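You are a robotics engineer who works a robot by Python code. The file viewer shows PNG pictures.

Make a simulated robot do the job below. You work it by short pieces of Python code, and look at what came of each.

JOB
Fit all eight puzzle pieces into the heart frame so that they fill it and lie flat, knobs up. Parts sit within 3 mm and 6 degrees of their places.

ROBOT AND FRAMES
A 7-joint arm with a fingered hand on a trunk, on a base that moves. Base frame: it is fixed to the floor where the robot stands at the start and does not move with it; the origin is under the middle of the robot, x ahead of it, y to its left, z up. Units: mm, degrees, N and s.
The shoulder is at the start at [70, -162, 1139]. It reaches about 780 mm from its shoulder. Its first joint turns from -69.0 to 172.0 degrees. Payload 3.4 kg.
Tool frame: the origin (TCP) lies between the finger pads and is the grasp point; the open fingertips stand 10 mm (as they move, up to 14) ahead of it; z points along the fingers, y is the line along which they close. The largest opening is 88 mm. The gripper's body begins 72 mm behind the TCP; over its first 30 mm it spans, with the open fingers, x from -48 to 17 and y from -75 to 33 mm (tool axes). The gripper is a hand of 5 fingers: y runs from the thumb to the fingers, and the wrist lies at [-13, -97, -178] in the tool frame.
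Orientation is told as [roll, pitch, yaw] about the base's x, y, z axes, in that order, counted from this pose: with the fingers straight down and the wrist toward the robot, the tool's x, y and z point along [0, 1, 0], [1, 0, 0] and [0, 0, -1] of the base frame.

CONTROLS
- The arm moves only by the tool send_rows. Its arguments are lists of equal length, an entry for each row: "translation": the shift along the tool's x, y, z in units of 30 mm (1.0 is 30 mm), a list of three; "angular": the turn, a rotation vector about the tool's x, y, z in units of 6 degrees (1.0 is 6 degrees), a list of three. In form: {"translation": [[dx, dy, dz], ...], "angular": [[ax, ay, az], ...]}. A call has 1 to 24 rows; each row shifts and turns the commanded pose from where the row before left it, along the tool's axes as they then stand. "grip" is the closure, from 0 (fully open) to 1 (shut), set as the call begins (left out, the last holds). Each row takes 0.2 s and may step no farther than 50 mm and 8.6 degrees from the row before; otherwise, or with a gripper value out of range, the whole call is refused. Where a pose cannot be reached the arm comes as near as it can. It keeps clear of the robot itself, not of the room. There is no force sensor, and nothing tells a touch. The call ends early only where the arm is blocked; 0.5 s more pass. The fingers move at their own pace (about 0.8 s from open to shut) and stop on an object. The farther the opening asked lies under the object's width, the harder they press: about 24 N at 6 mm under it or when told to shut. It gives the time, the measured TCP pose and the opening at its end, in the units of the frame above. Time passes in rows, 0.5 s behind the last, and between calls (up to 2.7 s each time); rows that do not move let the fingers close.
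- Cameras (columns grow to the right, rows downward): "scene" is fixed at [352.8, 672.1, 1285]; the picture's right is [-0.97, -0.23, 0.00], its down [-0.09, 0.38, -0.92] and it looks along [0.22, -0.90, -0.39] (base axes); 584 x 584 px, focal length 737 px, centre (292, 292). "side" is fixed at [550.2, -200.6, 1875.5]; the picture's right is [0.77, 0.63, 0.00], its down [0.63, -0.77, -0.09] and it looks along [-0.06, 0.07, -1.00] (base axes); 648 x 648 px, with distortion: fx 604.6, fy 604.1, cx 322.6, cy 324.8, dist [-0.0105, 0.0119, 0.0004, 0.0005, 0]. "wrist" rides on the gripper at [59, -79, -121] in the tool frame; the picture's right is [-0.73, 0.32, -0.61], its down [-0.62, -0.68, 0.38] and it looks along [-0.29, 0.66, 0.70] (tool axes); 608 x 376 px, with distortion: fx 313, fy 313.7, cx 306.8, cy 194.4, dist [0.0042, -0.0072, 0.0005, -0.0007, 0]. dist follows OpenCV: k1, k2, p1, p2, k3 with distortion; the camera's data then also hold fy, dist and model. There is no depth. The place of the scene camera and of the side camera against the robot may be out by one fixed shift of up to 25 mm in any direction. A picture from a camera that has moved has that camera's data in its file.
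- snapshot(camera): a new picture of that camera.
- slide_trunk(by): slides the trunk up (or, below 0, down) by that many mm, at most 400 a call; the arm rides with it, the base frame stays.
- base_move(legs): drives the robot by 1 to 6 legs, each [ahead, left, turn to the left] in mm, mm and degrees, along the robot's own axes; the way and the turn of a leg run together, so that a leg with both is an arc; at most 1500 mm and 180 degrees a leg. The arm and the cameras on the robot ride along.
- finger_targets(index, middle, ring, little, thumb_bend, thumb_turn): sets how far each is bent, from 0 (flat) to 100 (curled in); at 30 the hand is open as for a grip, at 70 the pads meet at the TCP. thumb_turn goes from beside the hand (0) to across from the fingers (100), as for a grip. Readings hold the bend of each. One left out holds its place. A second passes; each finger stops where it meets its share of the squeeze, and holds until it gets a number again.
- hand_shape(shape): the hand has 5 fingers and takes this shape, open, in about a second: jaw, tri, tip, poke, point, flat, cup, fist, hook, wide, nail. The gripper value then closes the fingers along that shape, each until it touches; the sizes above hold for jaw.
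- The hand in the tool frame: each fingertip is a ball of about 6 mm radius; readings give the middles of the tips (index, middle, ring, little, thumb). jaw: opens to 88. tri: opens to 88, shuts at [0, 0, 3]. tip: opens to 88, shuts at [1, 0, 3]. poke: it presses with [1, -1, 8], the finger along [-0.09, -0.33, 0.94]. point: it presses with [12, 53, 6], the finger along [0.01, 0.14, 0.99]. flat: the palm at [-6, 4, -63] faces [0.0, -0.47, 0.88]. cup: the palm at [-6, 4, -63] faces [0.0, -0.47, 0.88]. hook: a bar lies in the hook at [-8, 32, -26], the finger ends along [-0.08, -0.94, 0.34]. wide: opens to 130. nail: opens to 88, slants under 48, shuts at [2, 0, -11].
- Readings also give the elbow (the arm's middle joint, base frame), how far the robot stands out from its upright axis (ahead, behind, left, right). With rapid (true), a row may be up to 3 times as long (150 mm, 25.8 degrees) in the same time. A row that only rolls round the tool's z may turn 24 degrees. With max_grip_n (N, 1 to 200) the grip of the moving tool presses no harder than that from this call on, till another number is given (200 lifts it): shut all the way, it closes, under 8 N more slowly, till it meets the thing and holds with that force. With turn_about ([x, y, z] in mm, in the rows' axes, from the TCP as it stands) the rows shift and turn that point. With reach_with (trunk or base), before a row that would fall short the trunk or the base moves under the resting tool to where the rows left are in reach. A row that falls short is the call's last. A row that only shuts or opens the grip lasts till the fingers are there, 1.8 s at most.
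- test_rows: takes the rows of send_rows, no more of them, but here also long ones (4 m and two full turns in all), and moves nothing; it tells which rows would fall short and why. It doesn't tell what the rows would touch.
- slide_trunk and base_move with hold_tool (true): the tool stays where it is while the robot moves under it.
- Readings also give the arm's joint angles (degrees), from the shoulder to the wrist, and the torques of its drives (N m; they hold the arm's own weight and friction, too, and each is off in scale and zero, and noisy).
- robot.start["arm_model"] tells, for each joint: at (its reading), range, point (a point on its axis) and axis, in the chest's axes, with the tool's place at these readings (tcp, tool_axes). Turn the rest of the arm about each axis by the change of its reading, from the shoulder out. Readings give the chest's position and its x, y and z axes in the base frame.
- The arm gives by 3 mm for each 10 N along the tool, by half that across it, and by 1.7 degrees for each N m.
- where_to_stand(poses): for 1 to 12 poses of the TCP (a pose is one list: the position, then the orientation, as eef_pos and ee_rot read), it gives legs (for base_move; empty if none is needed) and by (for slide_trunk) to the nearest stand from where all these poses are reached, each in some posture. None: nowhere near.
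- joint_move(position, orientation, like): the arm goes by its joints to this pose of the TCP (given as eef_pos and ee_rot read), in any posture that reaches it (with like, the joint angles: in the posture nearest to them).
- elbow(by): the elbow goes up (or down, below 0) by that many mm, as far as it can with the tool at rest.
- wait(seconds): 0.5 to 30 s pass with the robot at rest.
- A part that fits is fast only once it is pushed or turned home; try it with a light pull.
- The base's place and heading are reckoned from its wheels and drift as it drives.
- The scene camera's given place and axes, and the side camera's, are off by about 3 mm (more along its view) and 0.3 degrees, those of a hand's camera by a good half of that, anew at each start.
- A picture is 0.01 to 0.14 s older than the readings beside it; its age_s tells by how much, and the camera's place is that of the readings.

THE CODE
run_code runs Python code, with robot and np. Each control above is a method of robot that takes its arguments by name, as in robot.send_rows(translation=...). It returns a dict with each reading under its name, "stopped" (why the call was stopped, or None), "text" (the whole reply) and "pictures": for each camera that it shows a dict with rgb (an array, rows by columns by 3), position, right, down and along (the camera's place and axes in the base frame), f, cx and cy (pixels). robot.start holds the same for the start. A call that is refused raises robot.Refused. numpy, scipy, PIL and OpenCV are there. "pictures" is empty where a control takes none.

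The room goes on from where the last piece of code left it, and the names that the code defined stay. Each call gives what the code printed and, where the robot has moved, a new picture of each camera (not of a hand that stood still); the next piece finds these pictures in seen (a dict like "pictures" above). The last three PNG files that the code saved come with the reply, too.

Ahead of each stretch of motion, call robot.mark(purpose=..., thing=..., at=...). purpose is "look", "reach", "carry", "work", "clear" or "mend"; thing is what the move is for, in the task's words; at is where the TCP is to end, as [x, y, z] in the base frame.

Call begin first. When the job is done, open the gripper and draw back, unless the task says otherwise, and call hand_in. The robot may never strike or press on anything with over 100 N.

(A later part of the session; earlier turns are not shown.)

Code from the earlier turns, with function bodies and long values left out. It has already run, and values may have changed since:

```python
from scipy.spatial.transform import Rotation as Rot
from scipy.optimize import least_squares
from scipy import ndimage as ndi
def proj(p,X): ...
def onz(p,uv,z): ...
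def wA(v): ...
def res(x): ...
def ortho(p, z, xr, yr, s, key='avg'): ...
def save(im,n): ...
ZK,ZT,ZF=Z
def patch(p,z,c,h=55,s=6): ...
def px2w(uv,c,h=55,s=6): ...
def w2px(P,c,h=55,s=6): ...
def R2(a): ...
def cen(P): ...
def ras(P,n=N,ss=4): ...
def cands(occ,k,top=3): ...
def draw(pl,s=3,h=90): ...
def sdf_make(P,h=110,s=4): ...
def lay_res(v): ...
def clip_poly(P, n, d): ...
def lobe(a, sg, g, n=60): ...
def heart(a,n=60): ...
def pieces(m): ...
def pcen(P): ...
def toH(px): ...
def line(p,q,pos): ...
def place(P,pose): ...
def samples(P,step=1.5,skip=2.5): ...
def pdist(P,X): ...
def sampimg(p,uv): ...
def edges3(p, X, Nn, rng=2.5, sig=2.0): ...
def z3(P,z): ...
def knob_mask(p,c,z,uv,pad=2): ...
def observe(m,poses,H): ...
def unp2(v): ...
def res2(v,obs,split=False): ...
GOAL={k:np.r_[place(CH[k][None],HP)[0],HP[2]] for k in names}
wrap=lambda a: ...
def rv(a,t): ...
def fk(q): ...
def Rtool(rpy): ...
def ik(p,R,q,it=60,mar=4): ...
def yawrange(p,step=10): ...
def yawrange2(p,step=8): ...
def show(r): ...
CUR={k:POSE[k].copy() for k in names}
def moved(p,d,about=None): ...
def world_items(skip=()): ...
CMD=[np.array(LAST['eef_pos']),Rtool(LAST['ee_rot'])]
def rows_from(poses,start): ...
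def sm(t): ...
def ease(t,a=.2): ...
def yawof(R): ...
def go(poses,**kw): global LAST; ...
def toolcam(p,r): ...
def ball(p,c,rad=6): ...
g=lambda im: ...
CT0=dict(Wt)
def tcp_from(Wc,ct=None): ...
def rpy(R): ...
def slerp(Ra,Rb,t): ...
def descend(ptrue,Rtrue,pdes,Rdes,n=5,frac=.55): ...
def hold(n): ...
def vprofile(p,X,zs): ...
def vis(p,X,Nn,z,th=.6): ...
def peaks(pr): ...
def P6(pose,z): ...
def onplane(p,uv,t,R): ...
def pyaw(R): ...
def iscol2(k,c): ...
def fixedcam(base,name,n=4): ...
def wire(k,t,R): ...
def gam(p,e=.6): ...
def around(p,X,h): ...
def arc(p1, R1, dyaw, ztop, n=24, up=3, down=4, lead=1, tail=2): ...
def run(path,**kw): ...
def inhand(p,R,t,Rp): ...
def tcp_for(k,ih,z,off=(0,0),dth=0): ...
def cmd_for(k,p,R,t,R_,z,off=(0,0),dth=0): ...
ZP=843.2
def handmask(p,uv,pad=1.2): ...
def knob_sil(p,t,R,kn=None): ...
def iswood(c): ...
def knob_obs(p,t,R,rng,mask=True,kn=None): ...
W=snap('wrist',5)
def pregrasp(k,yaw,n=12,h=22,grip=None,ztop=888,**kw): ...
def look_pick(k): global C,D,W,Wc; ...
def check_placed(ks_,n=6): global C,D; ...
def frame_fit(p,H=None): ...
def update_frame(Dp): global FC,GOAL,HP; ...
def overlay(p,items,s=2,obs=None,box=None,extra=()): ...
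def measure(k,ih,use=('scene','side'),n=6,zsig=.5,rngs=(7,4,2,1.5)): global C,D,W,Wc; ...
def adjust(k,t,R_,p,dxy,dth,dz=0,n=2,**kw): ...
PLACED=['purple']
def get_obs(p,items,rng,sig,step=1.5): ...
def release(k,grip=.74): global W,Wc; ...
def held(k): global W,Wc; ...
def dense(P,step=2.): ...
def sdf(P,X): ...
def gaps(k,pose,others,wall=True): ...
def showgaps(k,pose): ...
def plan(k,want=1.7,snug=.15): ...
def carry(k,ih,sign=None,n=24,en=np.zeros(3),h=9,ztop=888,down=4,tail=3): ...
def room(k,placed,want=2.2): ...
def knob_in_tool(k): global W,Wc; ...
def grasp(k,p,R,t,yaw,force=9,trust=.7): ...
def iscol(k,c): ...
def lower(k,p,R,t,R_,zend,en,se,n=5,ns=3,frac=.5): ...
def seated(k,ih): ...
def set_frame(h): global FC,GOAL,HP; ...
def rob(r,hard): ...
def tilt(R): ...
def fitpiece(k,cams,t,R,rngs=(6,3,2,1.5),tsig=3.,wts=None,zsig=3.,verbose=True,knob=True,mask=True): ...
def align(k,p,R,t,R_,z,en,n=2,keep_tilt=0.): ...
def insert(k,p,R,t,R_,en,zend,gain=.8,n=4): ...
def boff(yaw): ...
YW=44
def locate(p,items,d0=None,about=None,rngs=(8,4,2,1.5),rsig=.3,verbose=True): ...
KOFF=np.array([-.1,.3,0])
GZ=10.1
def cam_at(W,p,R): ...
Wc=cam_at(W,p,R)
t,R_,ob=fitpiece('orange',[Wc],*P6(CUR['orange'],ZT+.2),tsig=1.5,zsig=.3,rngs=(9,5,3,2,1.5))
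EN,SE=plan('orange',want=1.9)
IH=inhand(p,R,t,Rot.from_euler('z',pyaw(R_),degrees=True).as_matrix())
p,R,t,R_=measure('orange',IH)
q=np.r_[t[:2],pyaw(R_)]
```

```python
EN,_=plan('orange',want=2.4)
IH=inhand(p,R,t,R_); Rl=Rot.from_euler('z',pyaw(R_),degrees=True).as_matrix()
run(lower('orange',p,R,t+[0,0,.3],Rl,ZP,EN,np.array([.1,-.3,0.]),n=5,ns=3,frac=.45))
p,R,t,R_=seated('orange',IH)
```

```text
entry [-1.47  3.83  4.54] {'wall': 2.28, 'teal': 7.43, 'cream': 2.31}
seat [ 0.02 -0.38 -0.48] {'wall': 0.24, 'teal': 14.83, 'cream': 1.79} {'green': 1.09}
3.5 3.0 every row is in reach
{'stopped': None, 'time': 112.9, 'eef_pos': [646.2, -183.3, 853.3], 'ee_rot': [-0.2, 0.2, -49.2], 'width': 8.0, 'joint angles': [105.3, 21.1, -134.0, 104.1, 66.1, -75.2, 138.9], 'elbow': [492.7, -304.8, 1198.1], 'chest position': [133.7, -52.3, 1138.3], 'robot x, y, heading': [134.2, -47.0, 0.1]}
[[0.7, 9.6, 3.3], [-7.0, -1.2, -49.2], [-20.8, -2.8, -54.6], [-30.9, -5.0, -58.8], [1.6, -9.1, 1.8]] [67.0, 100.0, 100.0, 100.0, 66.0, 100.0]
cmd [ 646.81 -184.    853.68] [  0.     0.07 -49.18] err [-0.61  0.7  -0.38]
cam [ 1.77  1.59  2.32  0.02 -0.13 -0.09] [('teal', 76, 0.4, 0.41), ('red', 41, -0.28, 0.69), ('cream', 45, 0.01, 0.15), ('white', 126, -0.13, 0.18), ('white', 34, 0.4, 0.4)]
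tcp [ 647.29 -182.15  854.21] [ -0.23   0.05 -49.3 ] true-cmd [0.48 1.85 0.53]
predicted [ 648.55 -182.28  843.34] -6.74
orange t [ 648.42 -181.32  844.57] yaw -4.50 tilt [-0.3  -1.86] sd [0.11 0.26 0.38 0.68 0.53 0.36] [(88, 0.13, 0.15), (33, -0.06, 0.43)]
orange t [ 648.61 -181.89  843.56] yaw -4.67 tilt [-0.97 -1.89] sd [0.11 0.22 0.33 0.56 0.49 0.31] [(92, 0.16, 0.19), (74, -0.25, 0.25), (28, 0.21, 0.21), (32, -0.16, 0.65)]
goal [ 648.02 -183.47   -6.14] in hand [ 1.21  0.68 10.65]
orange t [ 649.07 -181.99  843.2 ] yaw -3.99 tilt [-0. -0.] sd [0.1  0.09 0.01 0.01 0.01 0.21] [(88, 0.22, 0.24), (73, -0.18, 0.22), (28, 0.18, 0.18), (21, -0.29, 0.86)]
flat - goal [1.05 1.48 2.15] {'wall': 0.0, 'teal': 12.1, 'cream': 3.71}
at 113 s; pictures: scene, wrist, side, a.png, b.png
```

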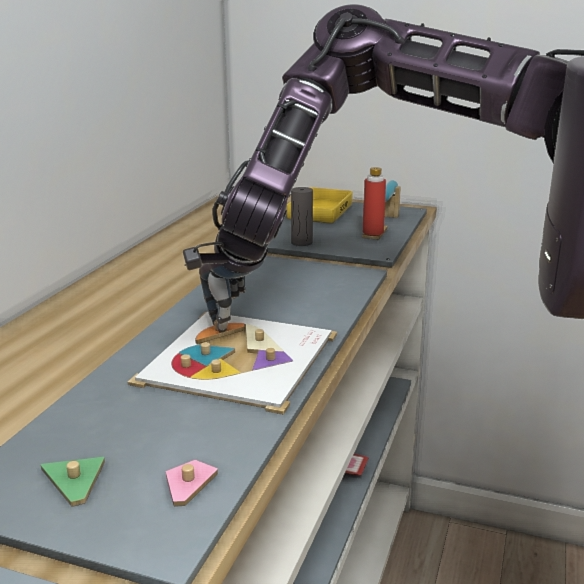

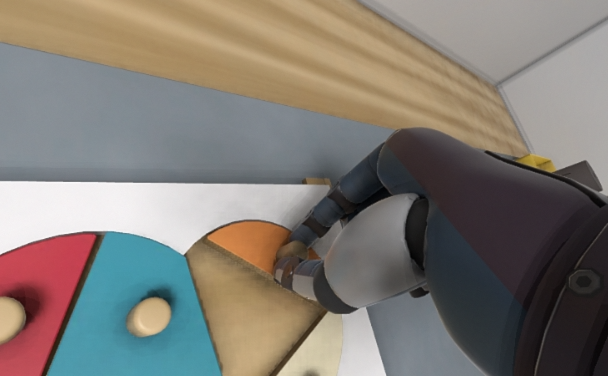

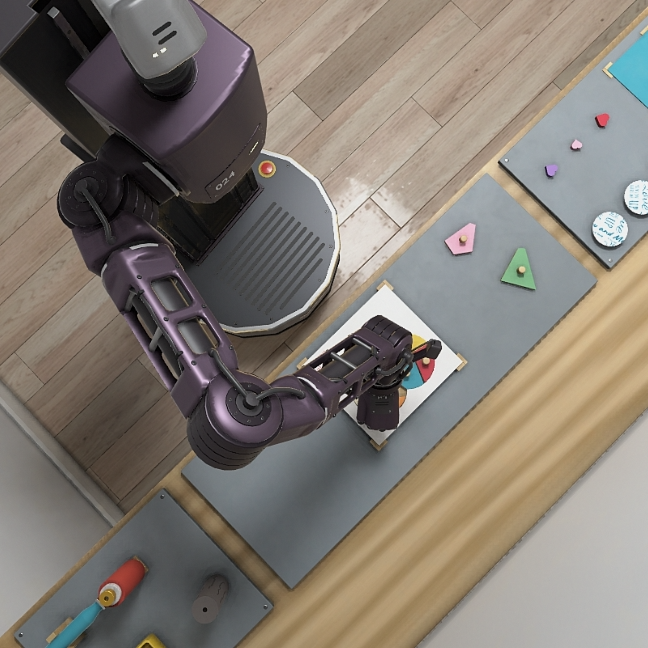

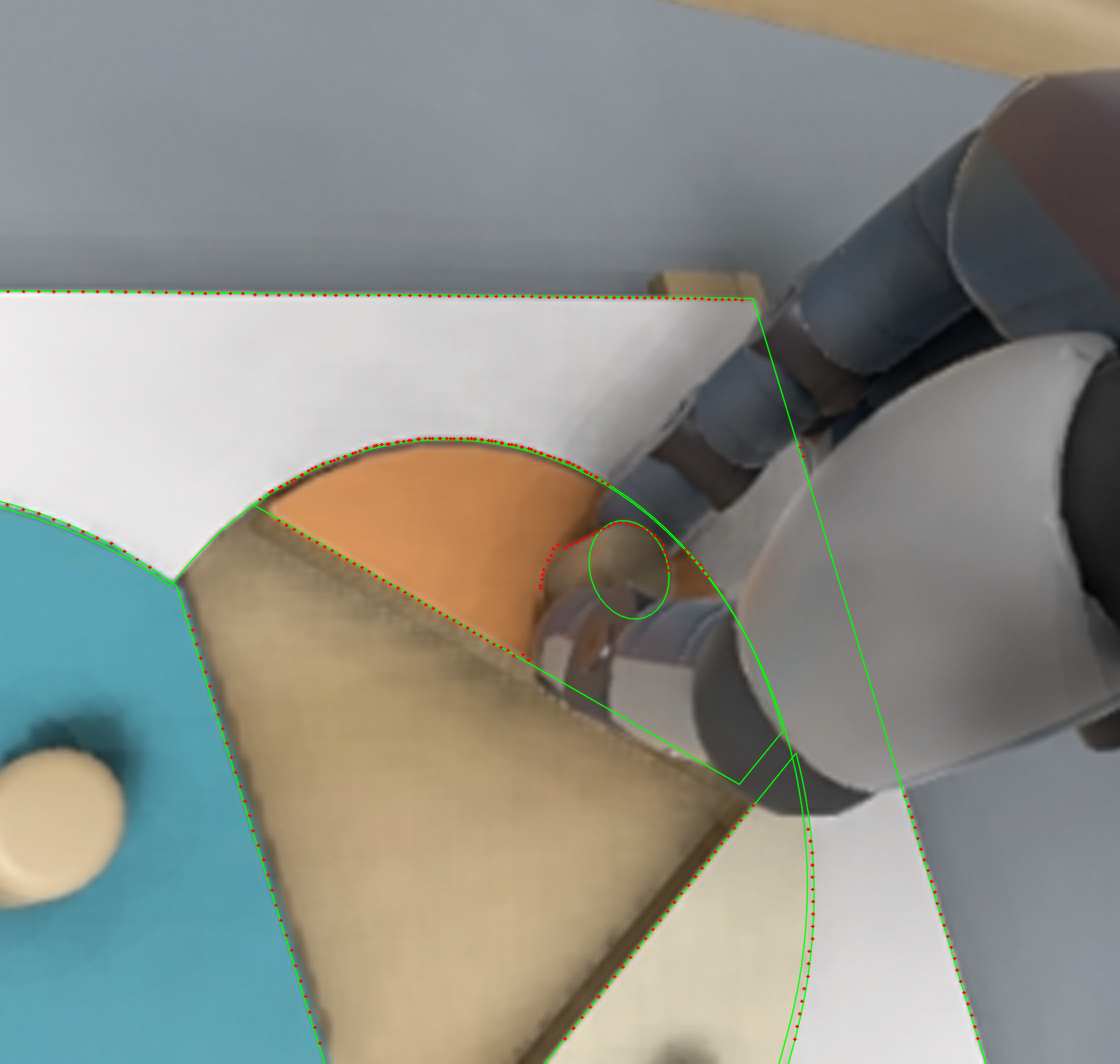

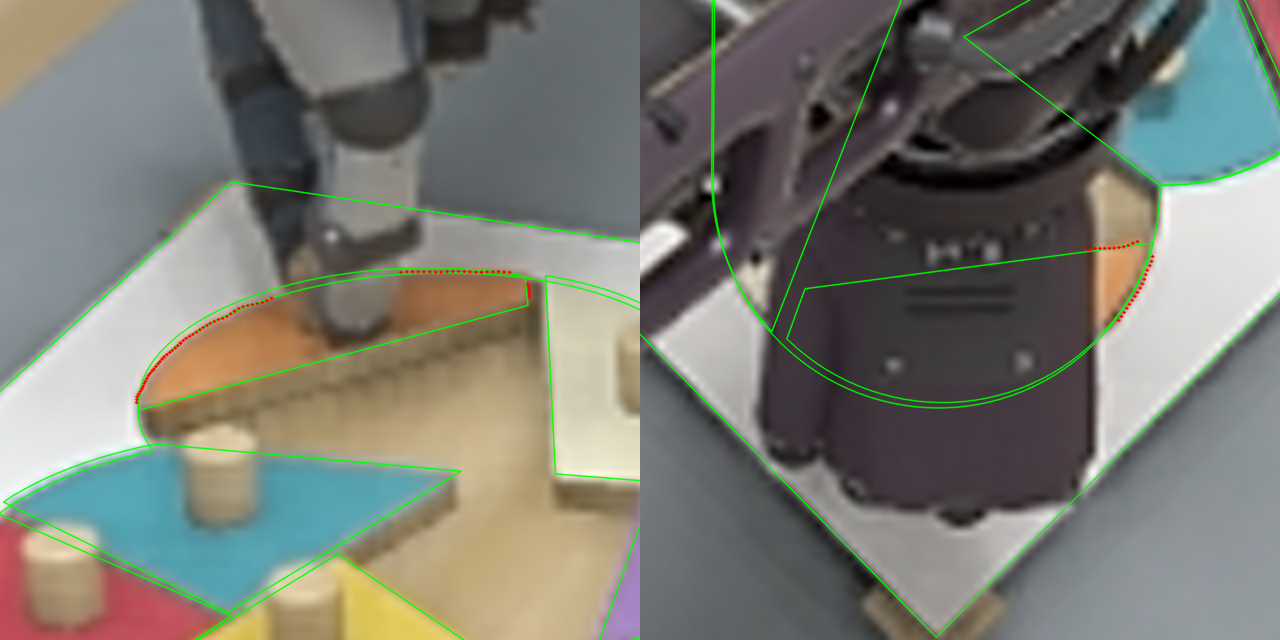

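```python
_edges3=edges3
def edges_in(p,X,Nn,rng=2.5,sig=2.):
    T=np.cross([0,0,1.],Nn); u=proj(p,X); tu=proj(p,X+T*.1)-u; tu/=np.linalg.norm(tu,axis=1)[:,None]; nu=np.c_[-tu[:,1],tu[:,0]]
    sc=((proj(p,X+Nn*.1)-u)*nu).sum(1)/.1; nu*=np.sign(sc)[:,None]; sc=np.abs(sc); ri=rng+1.2
    o=np.arange(-ri-2,ri+2.01,.1); I=np.mean([sampimg(p,u[:,None]+o[None,:,None]*nu[:,None]+tu[:,None]*w) for w in(-.8,0,.8)],0)
    G=np.linalg.norm(ndi.gaussian_filter1d(I,3,axis=1,order=1),axis=2)*10
    pk=(G>=np.roll(G,1,1))&(G>=np.roll(G,-1,1))&(o>=-ri)&(o<=rng); good=pk&(G>.35*(G*pk).max(1,keepdims=True))
    j=np.clip(good.argmax(1),20,len(o)-21); r=np.arange(len(j)); h,w=p['rgb'].shape[:2]
    ok=good[r,j]&(u[:,0]>5)&(u[:,0]<w-5)&(u[:,1]>5)&(u[:,1]<h-5)
    return u+o[j][:,None]*nu,sc,G[r,j]*ok,I[r,j-15],I[r,j+12]
def fit_in(*a,**kw):
    global edges3
    edges3=edges_in
    try: return fitpiece(*a,**kw)
    finally: edges3=_edges3
tf,Rf,ob=fit_in('orange',[Wc],*P6([648.3,-181.7,-4.6],ZP),tsig=.5,zsig=.3,rngs=(3,2,1.5)); q=np.r_[tf[:2],pyaw(Rf)]; print(q-GOAL['orange'],showgaps('orange',q))
save(overlay(gam(Wc,.8),[],8,[(0,0,0,ob[0][0])],(180,200,340,330),wire('orange',tf,Rf)[:3]),'a.png')
for k in ('teal','red','cream'): fit_in(k,[Wc],*P6(CUR[k],ZP),tsig=.01,zsig=.01,rngs=(3,2,1.5),knob=False); print(CUR[k])
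```

```text
orange t [ 647.95 -182.81  843.18] yaw -4.44 tilt [0.21 0.58] sd [0.1  0.19 0.26 0.4  0.37 0.27] [(79, -0.09, 0.1), (31, 0.16, 0.16)]
[-0.07  0.66  1.7 ] {'wall': 0.44, 'teal': 12.51, 'cream': 2.35}
teal t [ 643.45 -114.03  843.2 ] yaw -6.79 tilt [-0.  0.] sd [0.06 0.03 0.01 0.01 0.01 0.11] [(112, 0.1, 0.29)]
[ 643.35 -114.05   -7.1 ]
red t [655.98 -77.22 843.2 ] yaw -5.48 tilt [-0. -0.] sd [0.09 0.06 0.01 0.01 0.01 0.15] [(54, -0.0, 0.1)]
[655.9 -77.3  -4.2]
cream t [ 586.2 -166.   843.2] yaw -5.81 tilt [ 0. -0.] sd [0.11 0.23 0.01 0.01 0.01 0.28] [(68, -0.0, 0.06)]
[ 586.65 -167.45   -5.95]
at 113 s; pictures: a.png
```

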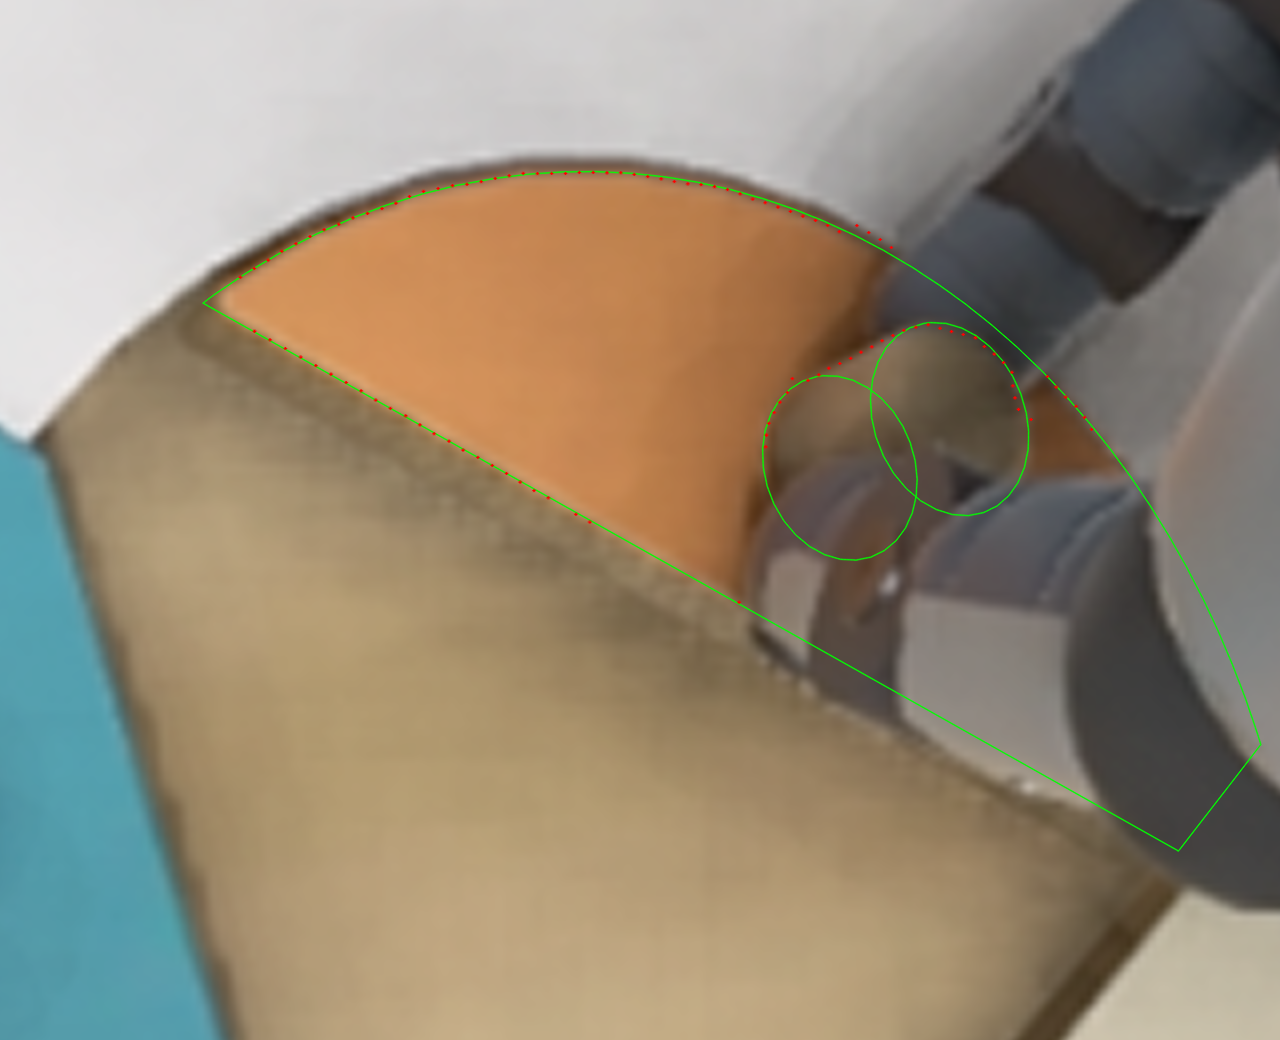

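```python
adjust('orange',tf,Rf,p,(.5,-.8),-2.,0)
release('orange')
tf,Rf,ob=fit_in('orange',[Wc],*P6(GOAL['orange'],ZP),tsig=.01,zsig=.01,rngs=(3,2,1.5)); q=np.r_[tf[:2],pyaw(Rf)]; print(q-GOAL['orange'],showgaps('orange',q)); CUR['orange']=q
```

```text
1.0 0.5 every row is in reach
{'stopped': None, 'time': 113.7, 'eef_pos': [646.1, -183.7, 854.4], 'ee_rot': [-0.2, 0.3, -51.0], 'width': 8.0, 'joint angles': [105.1, 21.0, -133.7, 103.5, 67.1, -75.9, 139.5], 'elbow': [492.7, -304.8, 1198.1], 'chest position': [133.7, -52.4, 1138.3], 'robot x, y, heading': [134.2, -47.0, 0.1]}
[[0.7, 9.6, 3.3], [-7.0, -1.2, -49.2], [-20.8, -2.8, -54.6], [-30.9, -5.0, -58.8], [1.6, -9.1, 1.8]] [67.0, 100.0, 100.0, 100.0, 66.0, 100.0]
cmd [ 647.34 -184.78  853.68] [  0.     0.07 -51.18] err [-1.24  1.08  0.72]
{'stopped': None, 'time': 115.3, 'eef_pos': [646.0, -183.7, 854.3], 'ee_rot': [-0.2, 0.3, -51.0], 'width': 22.6, 'joint angles': [105.1, 21.0, -133.7, 103.5, 67.0, -75.9, 139.5], 'elbow': [493.9, -304.0, 1194.5], 'chest position': [133.7, -52.3, 1138.3], 'robot x, y, heading': [134.2, -47.0, 0.1]}
[[0.3, 17.6, 3.3], [-6.6, -3.5, -41.9], [-20.9, -5.1, -48.0], [-30.4, -6.3, -52.8], [0.2, -17.7, 2.3]] [59.0, 94.0, 96.0, 97.0, 59.0, 100.0]
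cmd [ 647.34 -184.78  853.68] [  0.     0.07 -51.18] err [-1.34  1.08  0.62]
cam [ 1.4   2.39  2.51 -0.   -0.1  -0.04] [('teal', 72, 0.41, 0.42), ('red', 37, -0.08, 0.61), ('cream', 35, 0.15, 0.21), ('white', 120, -0.03, 0.12)]
[ 647.5  -183.38  854.42] [ -0.24   0.1  -50.98]
orange t [ 648.53 -183.57  843.2 ] yaw -5.75 tilt [-0. -0.] sd [0.08 0.1  0.01 0.01 0.01 0.2 ] [(91, 0.24, 0.26), (33, -0.4, 0.49)]
goal [ 648.02 -183.47   -6.14]
orange t [ 648.26 -184.11  843.2 ] yaw -5.19 tilt [-0. -0.] sd [0.07 0.08 0.01 0.01 0.01 0.19] [(87, 0.09, 0.2), (32, -0.01, 0.1)]
[ 0.24 -0.64  0.95] {'wall': -0.51, 'teal': 14.27, 'cream': 2.17}
at 115 s; pictures: scene, wrist, side, c.png
```

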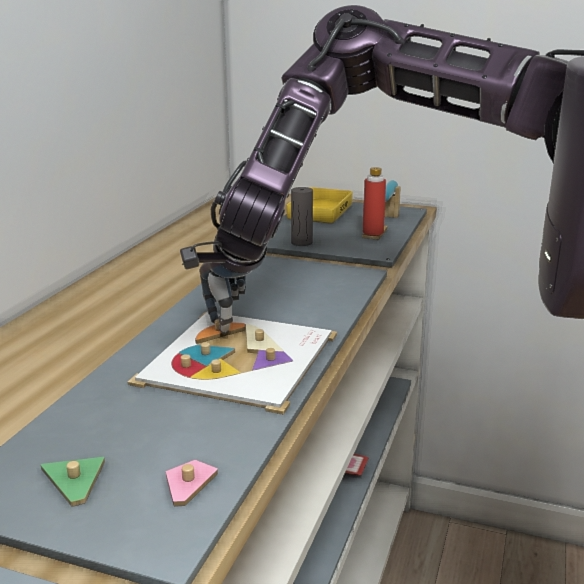

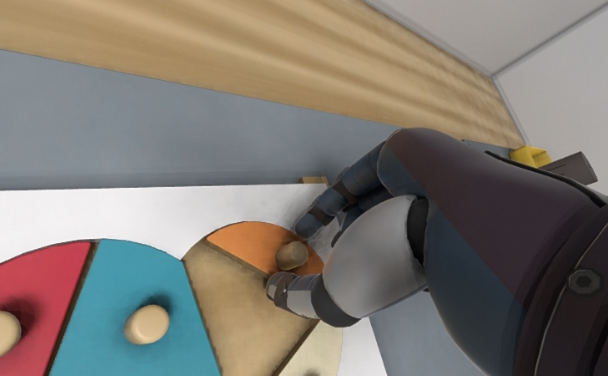

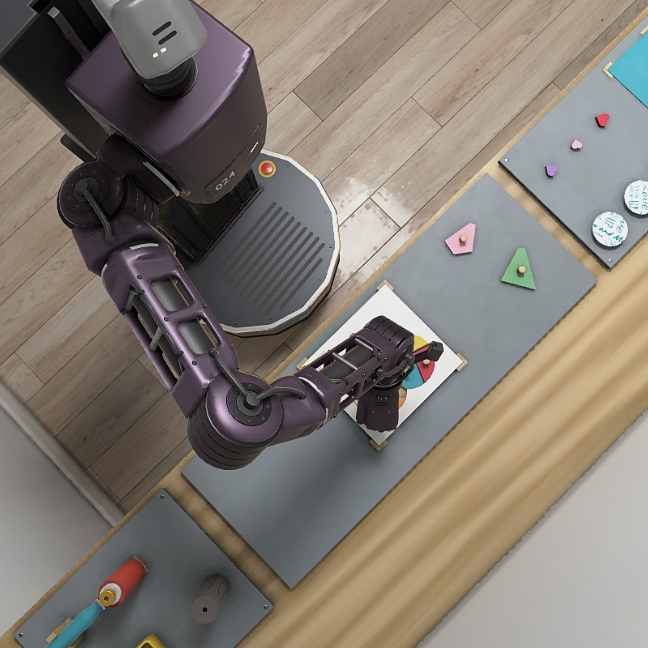

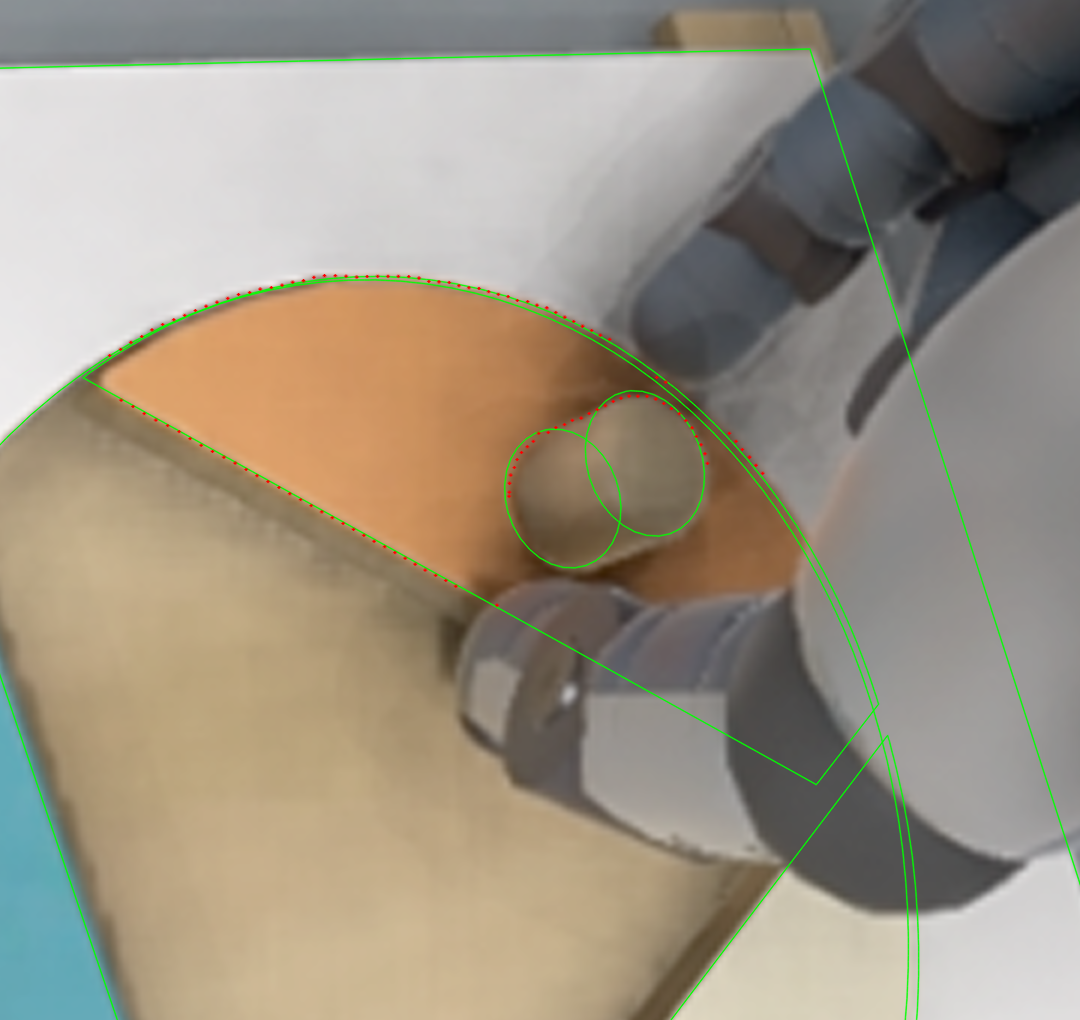

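```python
YW=95; BOFF=boff(YW)
p,R,t,R_=pregrasp('pink',YW,n=21,h=20)
o=check_placed(PLACED); update_frame(D)
```

```text
9.6 21.1 every row is in reach
{'stopped': None, 'time': 119.8, 'eef_pos': [571.8, 129.1, 869.2], 'ee_rot': [0.2, 0.0, 95.4], 'width': 22.5, 'joint angles': [89.7, 3.2, -108.4, 81.3, 110.0, -37.4, -28.2], 'elbow': [513.1, -204.7, 1126.3], 'chest position': [134.4, -51.5, 1138.2], 'robot x, y, heading': [134.2, -47.0, 0.1]}
[[0.3, 17.6, 3.3], [-7.8, -2.6, -39.9], [-20.8, -6.8, -46.6], [-30.2, -7.6, -52.7], [0.2, -17.7, 2.3]] [58.0, 93.0, 95.0, 96.0, 59.0, 100.0]
cmd [574.91 128.2  868.37] [ 0. -0. 95.] err [-3.11  0.9   0.83]
cam [ 0.42 -2.39  1.92 -0.07  0.   -0.13] [('pink', 70, -0.02, 0.11), ('green', 48, 0.15, 0.15)]
tcp [572.49 127.29 870.09] [ 0.16  0.05 95.22] true-cmd [-2.42 -0.91  1.72]
pink t [575.35 127.16 839.17] yaw -27.32 tilt [ 0. -0.] sd [0.05 0.06 0.01 0.01 0.01 0.18] [(127, -0.02, 0.09), (30, 0.24, 0.24)]
model [575.31 127.13 -27.09]
purple t [ 558.5 -118.   843.2] yaw -5.70 tilt [0. 0.] sd [ 5.    5.    0.01  0.01  0.01 10.  ] []
   goal [ 559.11 -117.82   -6.14] cur [ 558.5 -118.    -5.7]
yellow t [614.9  -73.06 843.2 ] yaw -6.89 tilt [-0.  0.] sd [0.2  0.33 0.01 0.01 0.01 0.61] [(76, -0.08, 0.1)]
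   goal [614.62 -73.95  -6.14] cur [615.15 -73.1   -6.8 ]
red t [655.79 -77.71 843.2 ] yaw -4.58 tilt [ 0. -0.] sd [0.16 0.18 0.01 0.01 0.01 0.47] [(146, 0.18, 0.18)]
   goal [656.12 -78.33  -6.14] cur [655.9 -77.3  -4.2]
teal t [ 643.37 -114.14  843.2 ] yaw -7.47 tilt [-0.  0.] sd [0.14 0.13 0.01 0.01 0.01 0.38] [(171, -0.05, 0.1)]
   goal [ 642.77 -114.02   -6.14] cur [ 643.35 -114.05   -7.1 ]
cream t [ 587.16 -168.65  843.2 ] yaw -5.46 tilt [ 0. -0.] sd [0.21 0.36 0.01 0.01 0.01 0.41] [(123, -0.01, 0.08)]
   goal [ 587.74 -167.26   -6.14] cur [ 586.65 -167.45   -5.95]
orange t [ 648.81 -183.58  843.2 ] yaw -5.86 tilt [ 0. -0.] sd [0.2  0.23 0.01 0.01 0.01 0.39] [(152, 0.16, 0.16)]
   goal [ 648.02 -183.47   -6.14] cur [ 648.26 -184.11   -5.19]
frame [ 595.7  -126.34   -6.12] 494
at 120 s; pictures: scene, wrist, side, a.png, b.png
```

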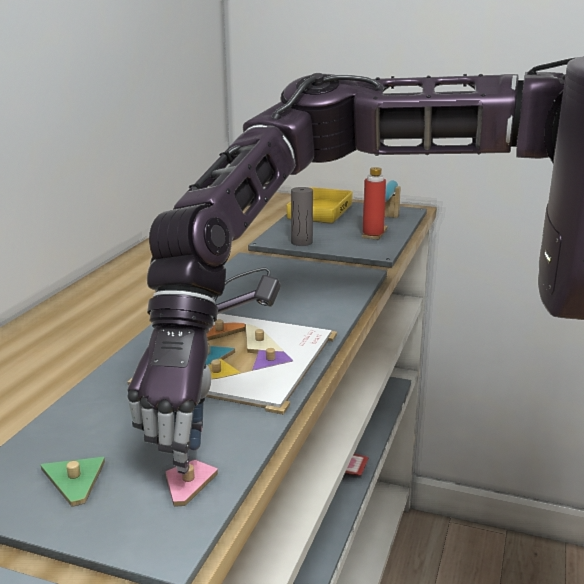

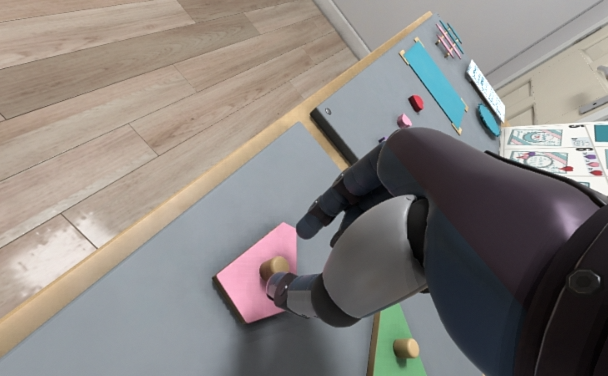

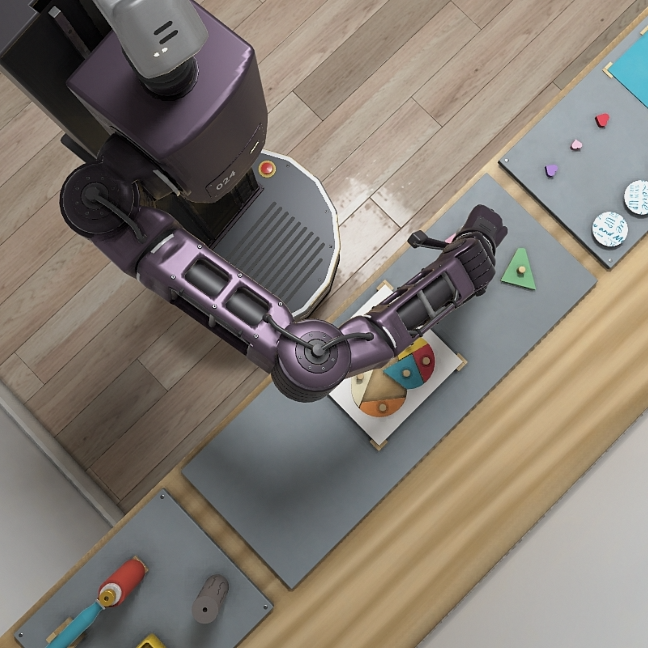

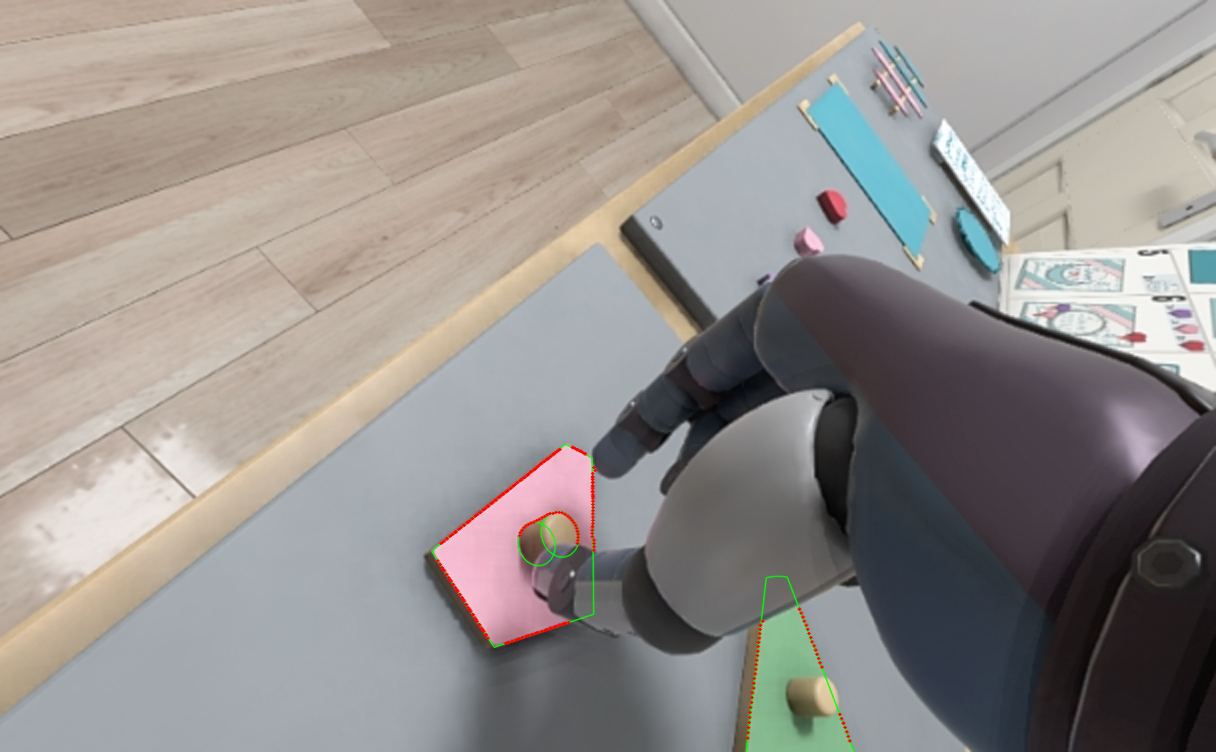

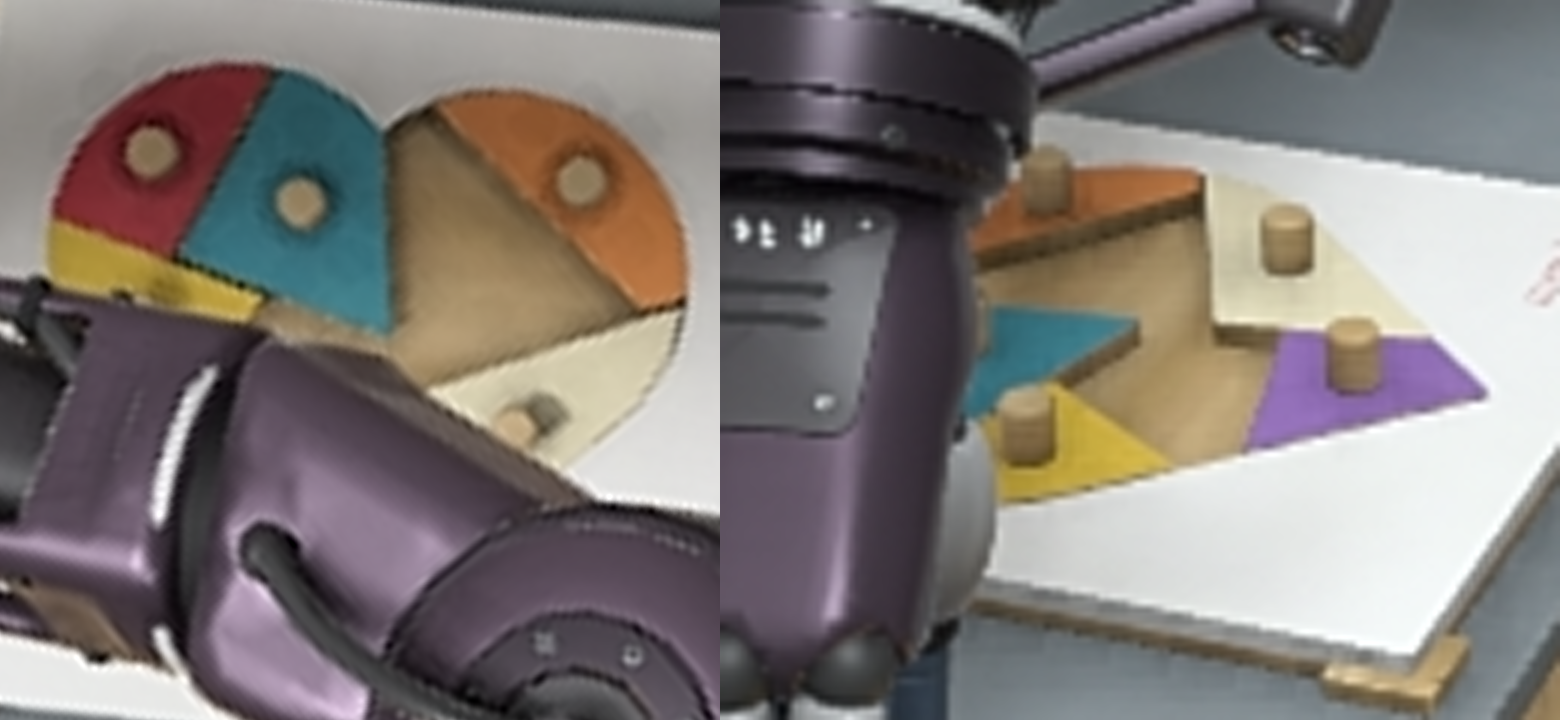

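```python
CUR['orange']=np.array([648.45,-183.85,-5.6])
def grasp(k,p,R,t,yaw,force=9,trust=.3):
    CUR[k][:2]=t[:2]
    Rd=Rtool([0,0,yaw]); pd=np.r_[t[:2],ZT+GZ]-Rd@KOFF
    pe=CMD[0]+boff(yaw); pe=pe+trust*(p-pe)
    run(descend(pe,R,pd,Rd,n=4,frac=.5))
    for i in range(4):
        v,p,R=knob_in_tool(k); e=v-KOFF-[0,0,GZ-7.5]
        if np.linalg.norm(e)>4: raise Exception('off')
        if abs(e[0])<.5 and abs(e[2])<1.0: break
        e[1]*=abs(e[1])>1.2; e[2]*=abs(e[2])>.6
        go([(CMD[0]+R@e*.6,CMD[1].copy())])
    else: raise Exception('not centred')
    go(hold(4),grip=1.0,max_grip_n=force)
    return held(k)
KOFF=np.array([-.3,.3,0])
p,R,t,R_=grasp('pink',p,R,t,YW)
EN,SE=plan('pink',want=1.6)
```

```text
0.1 7.1 every row is in reach
{'stopped': None, 'time': 121.0, 'eef_pos': [573.5, 128.4, 849.8], 'ee_rot': [0.1, 0.0, 95.2], 'width': 22.5, 'joint angles': [87.0, 2.8, -109.0, 79.6, 108.7, -36.5, -29.4], 'elbow': [510.9, -201.4, 1115.2], 'chest position': [134.1, -51.6, 1138.2], 'robot x, y, heading': [134.2, -47.0, 0.1]}
[[0.3, 17.6, 3.3], [-7.8, -2.6, -39.9], [-20.8, -6.8, -46.6], [-30.2, -7.6, -52.7], [0.2, -17.7, 2.3]] [58.0, 93.0, 95.0, 96.0, 59.0, 100.0]
cmd [575.53 127.85 848.12] [-0.16 -0.05 94.78] err [-2.03  0.55  1.68]
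knob in tool [-1.95  0.49  3.31] tcp [573.5  126.56 849.98] [ 0.08 -0.06 95.44] true-cmd [-2.02 -1.29  1.86]
{'stopped': None, 'time': 121.6, 'eef_pos': [573.4, 129.2, 848.0], 'ee_rot': [0.1, -0.1, 95.2], 'width': 22.5, 'joint angles': [86.8, 2.7, -108.8, 79.3, 108.8, -36.6, -29.7], 'elbow': [509.7, -199.7, 1112.1], 'chest position': [133.7, -52.1, 1139.4], 'robot x, y, heading': [134.2, -47.0, 0.1]}
[[-0.6, 16.9, 3.1], [-7.8, -2.6, -39.9], [-20.8, -6.8, -46.6], [-30.2, -7.6, -52.7], [0.2, -17.7, 2.3]] [59.0, 93.0, 95.0, 96.0, 59.0, 100.0]
cmd [576.51 127.94 847.69] [-0.16 -0.05 94.78] err [-3.11  1.26  0.31]
knob in tool [-1.76 -0.26  3.16] tcp [573.61 127.29 849.83] [ 0.08 -0.17 95.5 ] true-cmd [-2.89 -0.66  2.13]
{'stopped': None, 'time': 122.1, 'eef_pos': [575.1, 128.5, 849.6], 'ee_rot': [0.1, -0.1, 95.2], 'width': 22.6, 'joint angles': [86.6, 2.7, -108.6, 78.9, 109.0, -36.9, -30.1], 'elbow': [510.7, -199.3, 1109.4], 'chest position': [133.6, -52.1, 1139.4], 'robot x, y, heading': [134.2, -47.0, 0.1]}
[[-0.6, 16.9, 3.1], [-7.8, -2.6, -39.9], [-20.8, -6.8, -46.6], [-30.2, -7.6, -52.7], [0.2, -17.7, 2.3]] [59.0, 93.0, 95.0, 96.0, 59.0, 100.0]
cmd [577.38 128.03 847.69] [-0.16 -0.05 94.78] err [-2.28  0.47  1.91]
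knob in tool [-0.58 -0.01  3.  ] tcp [574.8  127.17 849.67] [ 0.01 -0.21 95.47] true-cmd [-2.58 -0.86  1.98]
{'stopped': None, 'time': 123.9, 'eef_pos': [575.4, 129.0, 847.7], 'ee_rot': [0.1, -0.1, 95.2], 'width': 5.6, 'joint angles': [86.6, 2.7, -108.6, 78.8, 109.0, -36.8, -30.1], 'elbow': [510.7, -199.3, 1109.4], 'chest position': [134.2, -51.9, 1139.4], 'robot x, y, heading': [134.3, -47.0, 0.1]}
[[3.1, 6.5, 3.7], [-7.0, -2.9, -46.0], [-21.4, -6.0, -51.1], [-29.4, -6.9, -55.8], [-0.1, -13.3, 1.8]] [68.0, 98.0, 99.0, 100.0, 65.0, 100.0]
cmd [577.38 128.03 847.69] [-0.16 -0.05 94.78] err [-1.98  0.97  0.01]
cam [ 1.87 -2.81  1.12 -0.03  0.03 -0.13] [('green', 31, 0.04, 0.07)]
closed [576.78 127.71 849.36] [ 0.08 -0.2  95.08]
pink t [575.74 126.07 839.13] yaw -26.88 tilt [ 0.29 -0.19] sd [0.09 0.14 0.22 0.36 0.62 0.19] [(103, -0.08, 0.09), (28, 0.17, 0.17)]
in hand [ 1.17 -1.57 10.23]
entry [ 0.18 -0.01 -1.28] {'wall': 0.69, 'purple': 1.13, 'yellow': 1.61, 'red': 25.79, 'teal': 1.17, 'cream': 1.15}
seat [0.7  0.91 0.  ] {'wall': 0.25, 'purple': 2.31, 'yellow': 0.68, 'red': 24.53, 'teal': 0.77, 'cream': 2.03} {'green': 1.95}
at 124 s; pictures: scene, wrist, side, a.png
```

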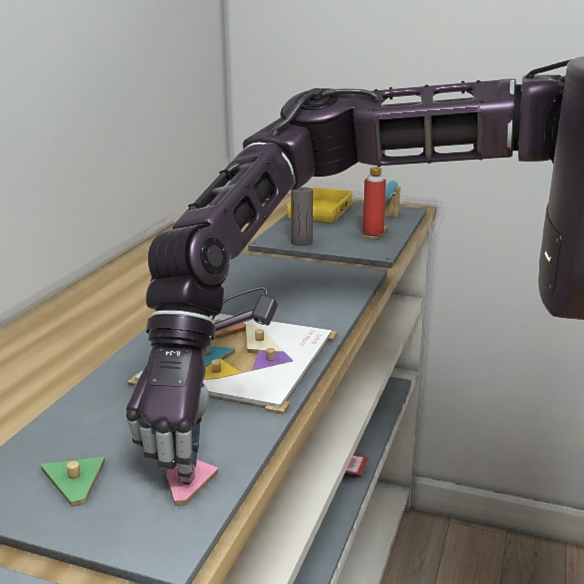

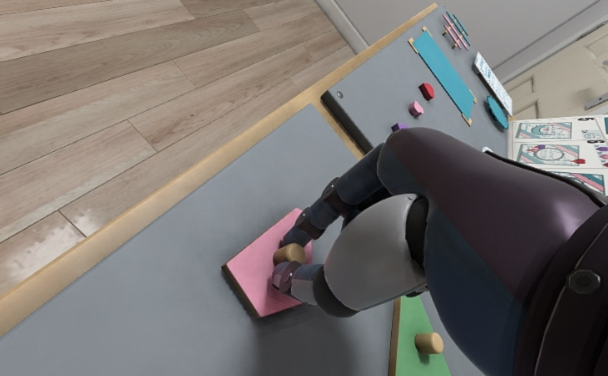

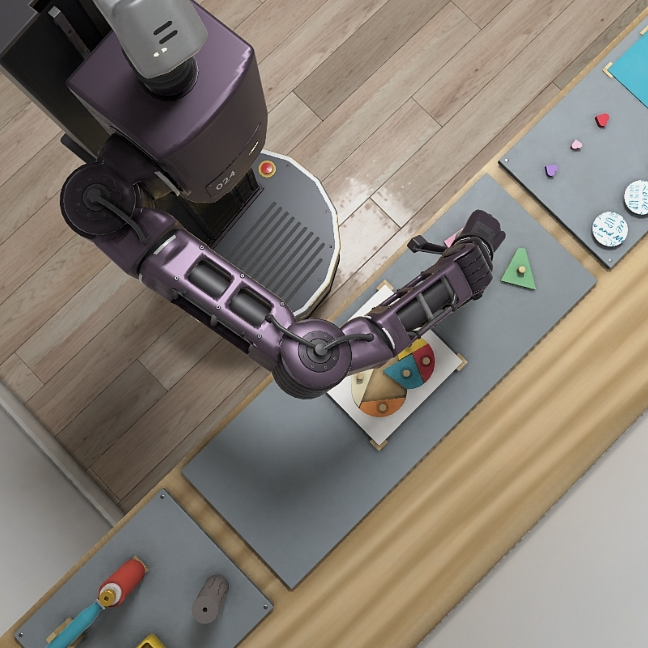

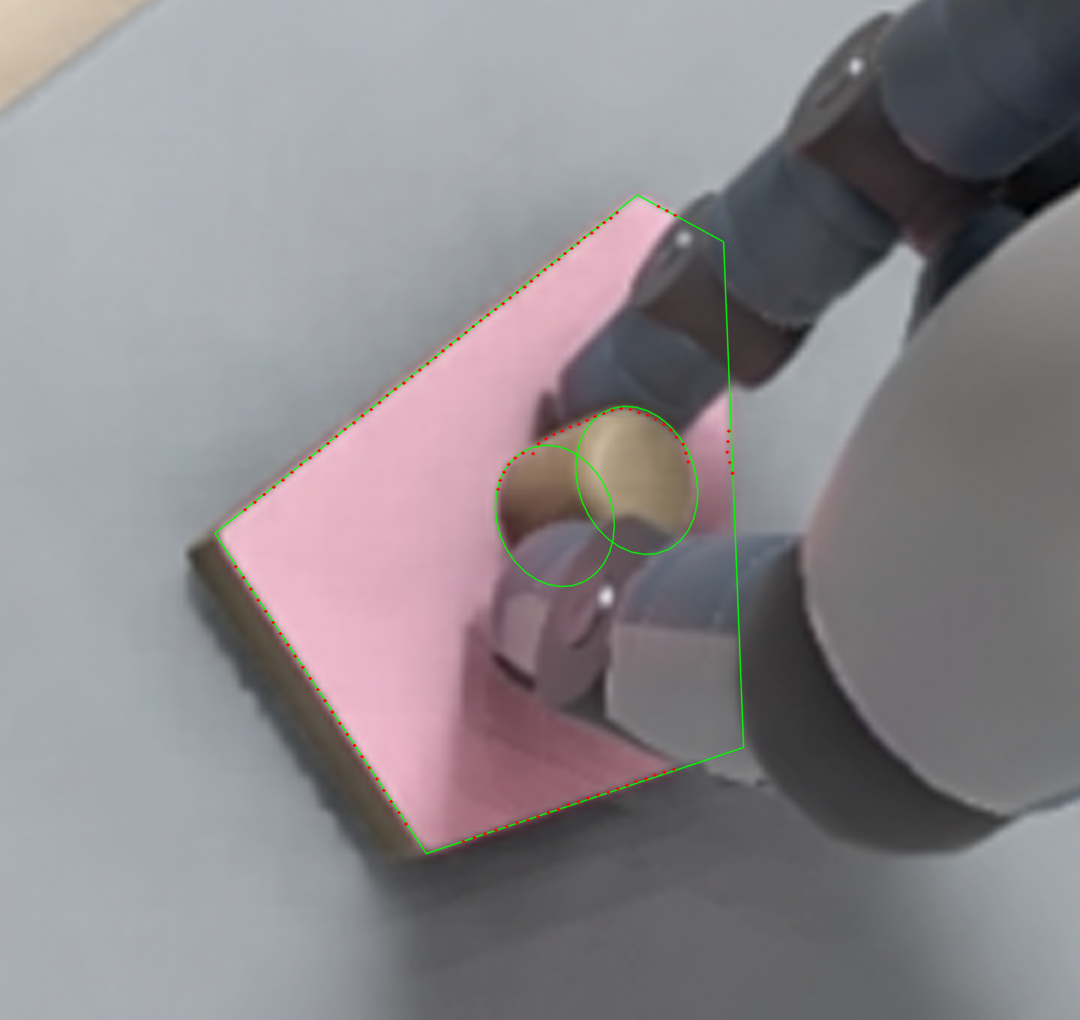

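```python
Rl=Rot.from_euler('z',pyaw(R_),degrees=True).as_matrix(); IH=inhand(p,R,t,Rl); IH=(IH[0]-[.7,0,0],IH[1])
carry('pink',IH,1,en=EN,n=14,tail=3,h=11,down=4)
p,R,t,R_=measure('pink',IH,rngs=(9,5,3,2,1.5)); q=np.r_[t[:2],pyaw(R_)]; print('want',GOAL['pink']+EN,showgaps('pink',q))
```

```text
[ 594.37 -108.91  864.44] [  0.08  -0.2  114.57] 19.781924617570212
2.5 29.5 every row is in reach
{'stopped': None, 'time': 127.2, 'eef_pos': [592.7, -107.4, 863.9], 'ee_rot': [0.1, -0.2, 114.6], 'width': 4.2, 'joint angles': [84.1, 36.3, -99.9, 87.5, 122.7, -62.9, -75.8], 'elbow': [468.9, -371.4, 1104.9], 'chest position': [133.9, -53.1, 1136.7], 'robot x, y, heading': [134.2, -47.0, 0.1]}
[[0.8, 7.1, 4.0], [-6.7, -1.8, -49.3], [-20.9, -4.1, -55.2], [-30.4, -5.8, -58.8], [1.1, -10.7, 3.5]] [67.0, 100.0, 100.0, 100.0, 66.0, 100.0]
cmd [ 593.97 -107.65  863.54] [  0.08  -0.2  114.57] err [-1.27  0.25  0.36]
cam [ 1.84 -2.65  1.3  -0.13 -0.04  0.03] [('purple', 87, -0.01, 0.21), ('teal', 42, 0.42, 0.43), ('yellow', 4, -0.08, 0.08), ('red', 36, -0.42, 0.46), ('cream', 83, 0.04, 0.12), ('white', 180, 0.0, 0.09), ('white', 5, 0.19, 0.19)]
tcp [ 594.38 -109.5   864.22] [  0.07  -0.21 114.69] true-cmd [ 0.41 -1.85  0.69]
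predicted [ 594.58 -111.09  853.99] -7.28
pink t [ 594.5  -110.54  854.17] yaw -18.55 tilt [-1.35 -1.15] sd [0.05 0.26 0.35 0.43 0.62 0.2 ] [(89, -0.03, 0.1), (23, 0.16, 0.33)]
pink t [ 594.52 -110.13  853.66] yaw -18.57 tilt [-0.88 -1.13] sd [0.05 0.14 0.17 0.34 0.54 0.19] [(89, -0.03, 0.09), (114, -0.0, 0.04), (55, -0.01, 0.06), (23, 0.24, 0.32)]
goal [ 594.38 -110.49   -6.12] in hand [ 0.12 -0.68 10.56]
want [ 594.57 -110.51   -7.4 ] {'wall': 1.43, 'purple': -3.42, 'yellow': -3.74, 'red': 26.52, 'teal': -0.74, 'cream': 1.03}
at 127 s; pictures: scene, wrist, side, a.png, b.png
```

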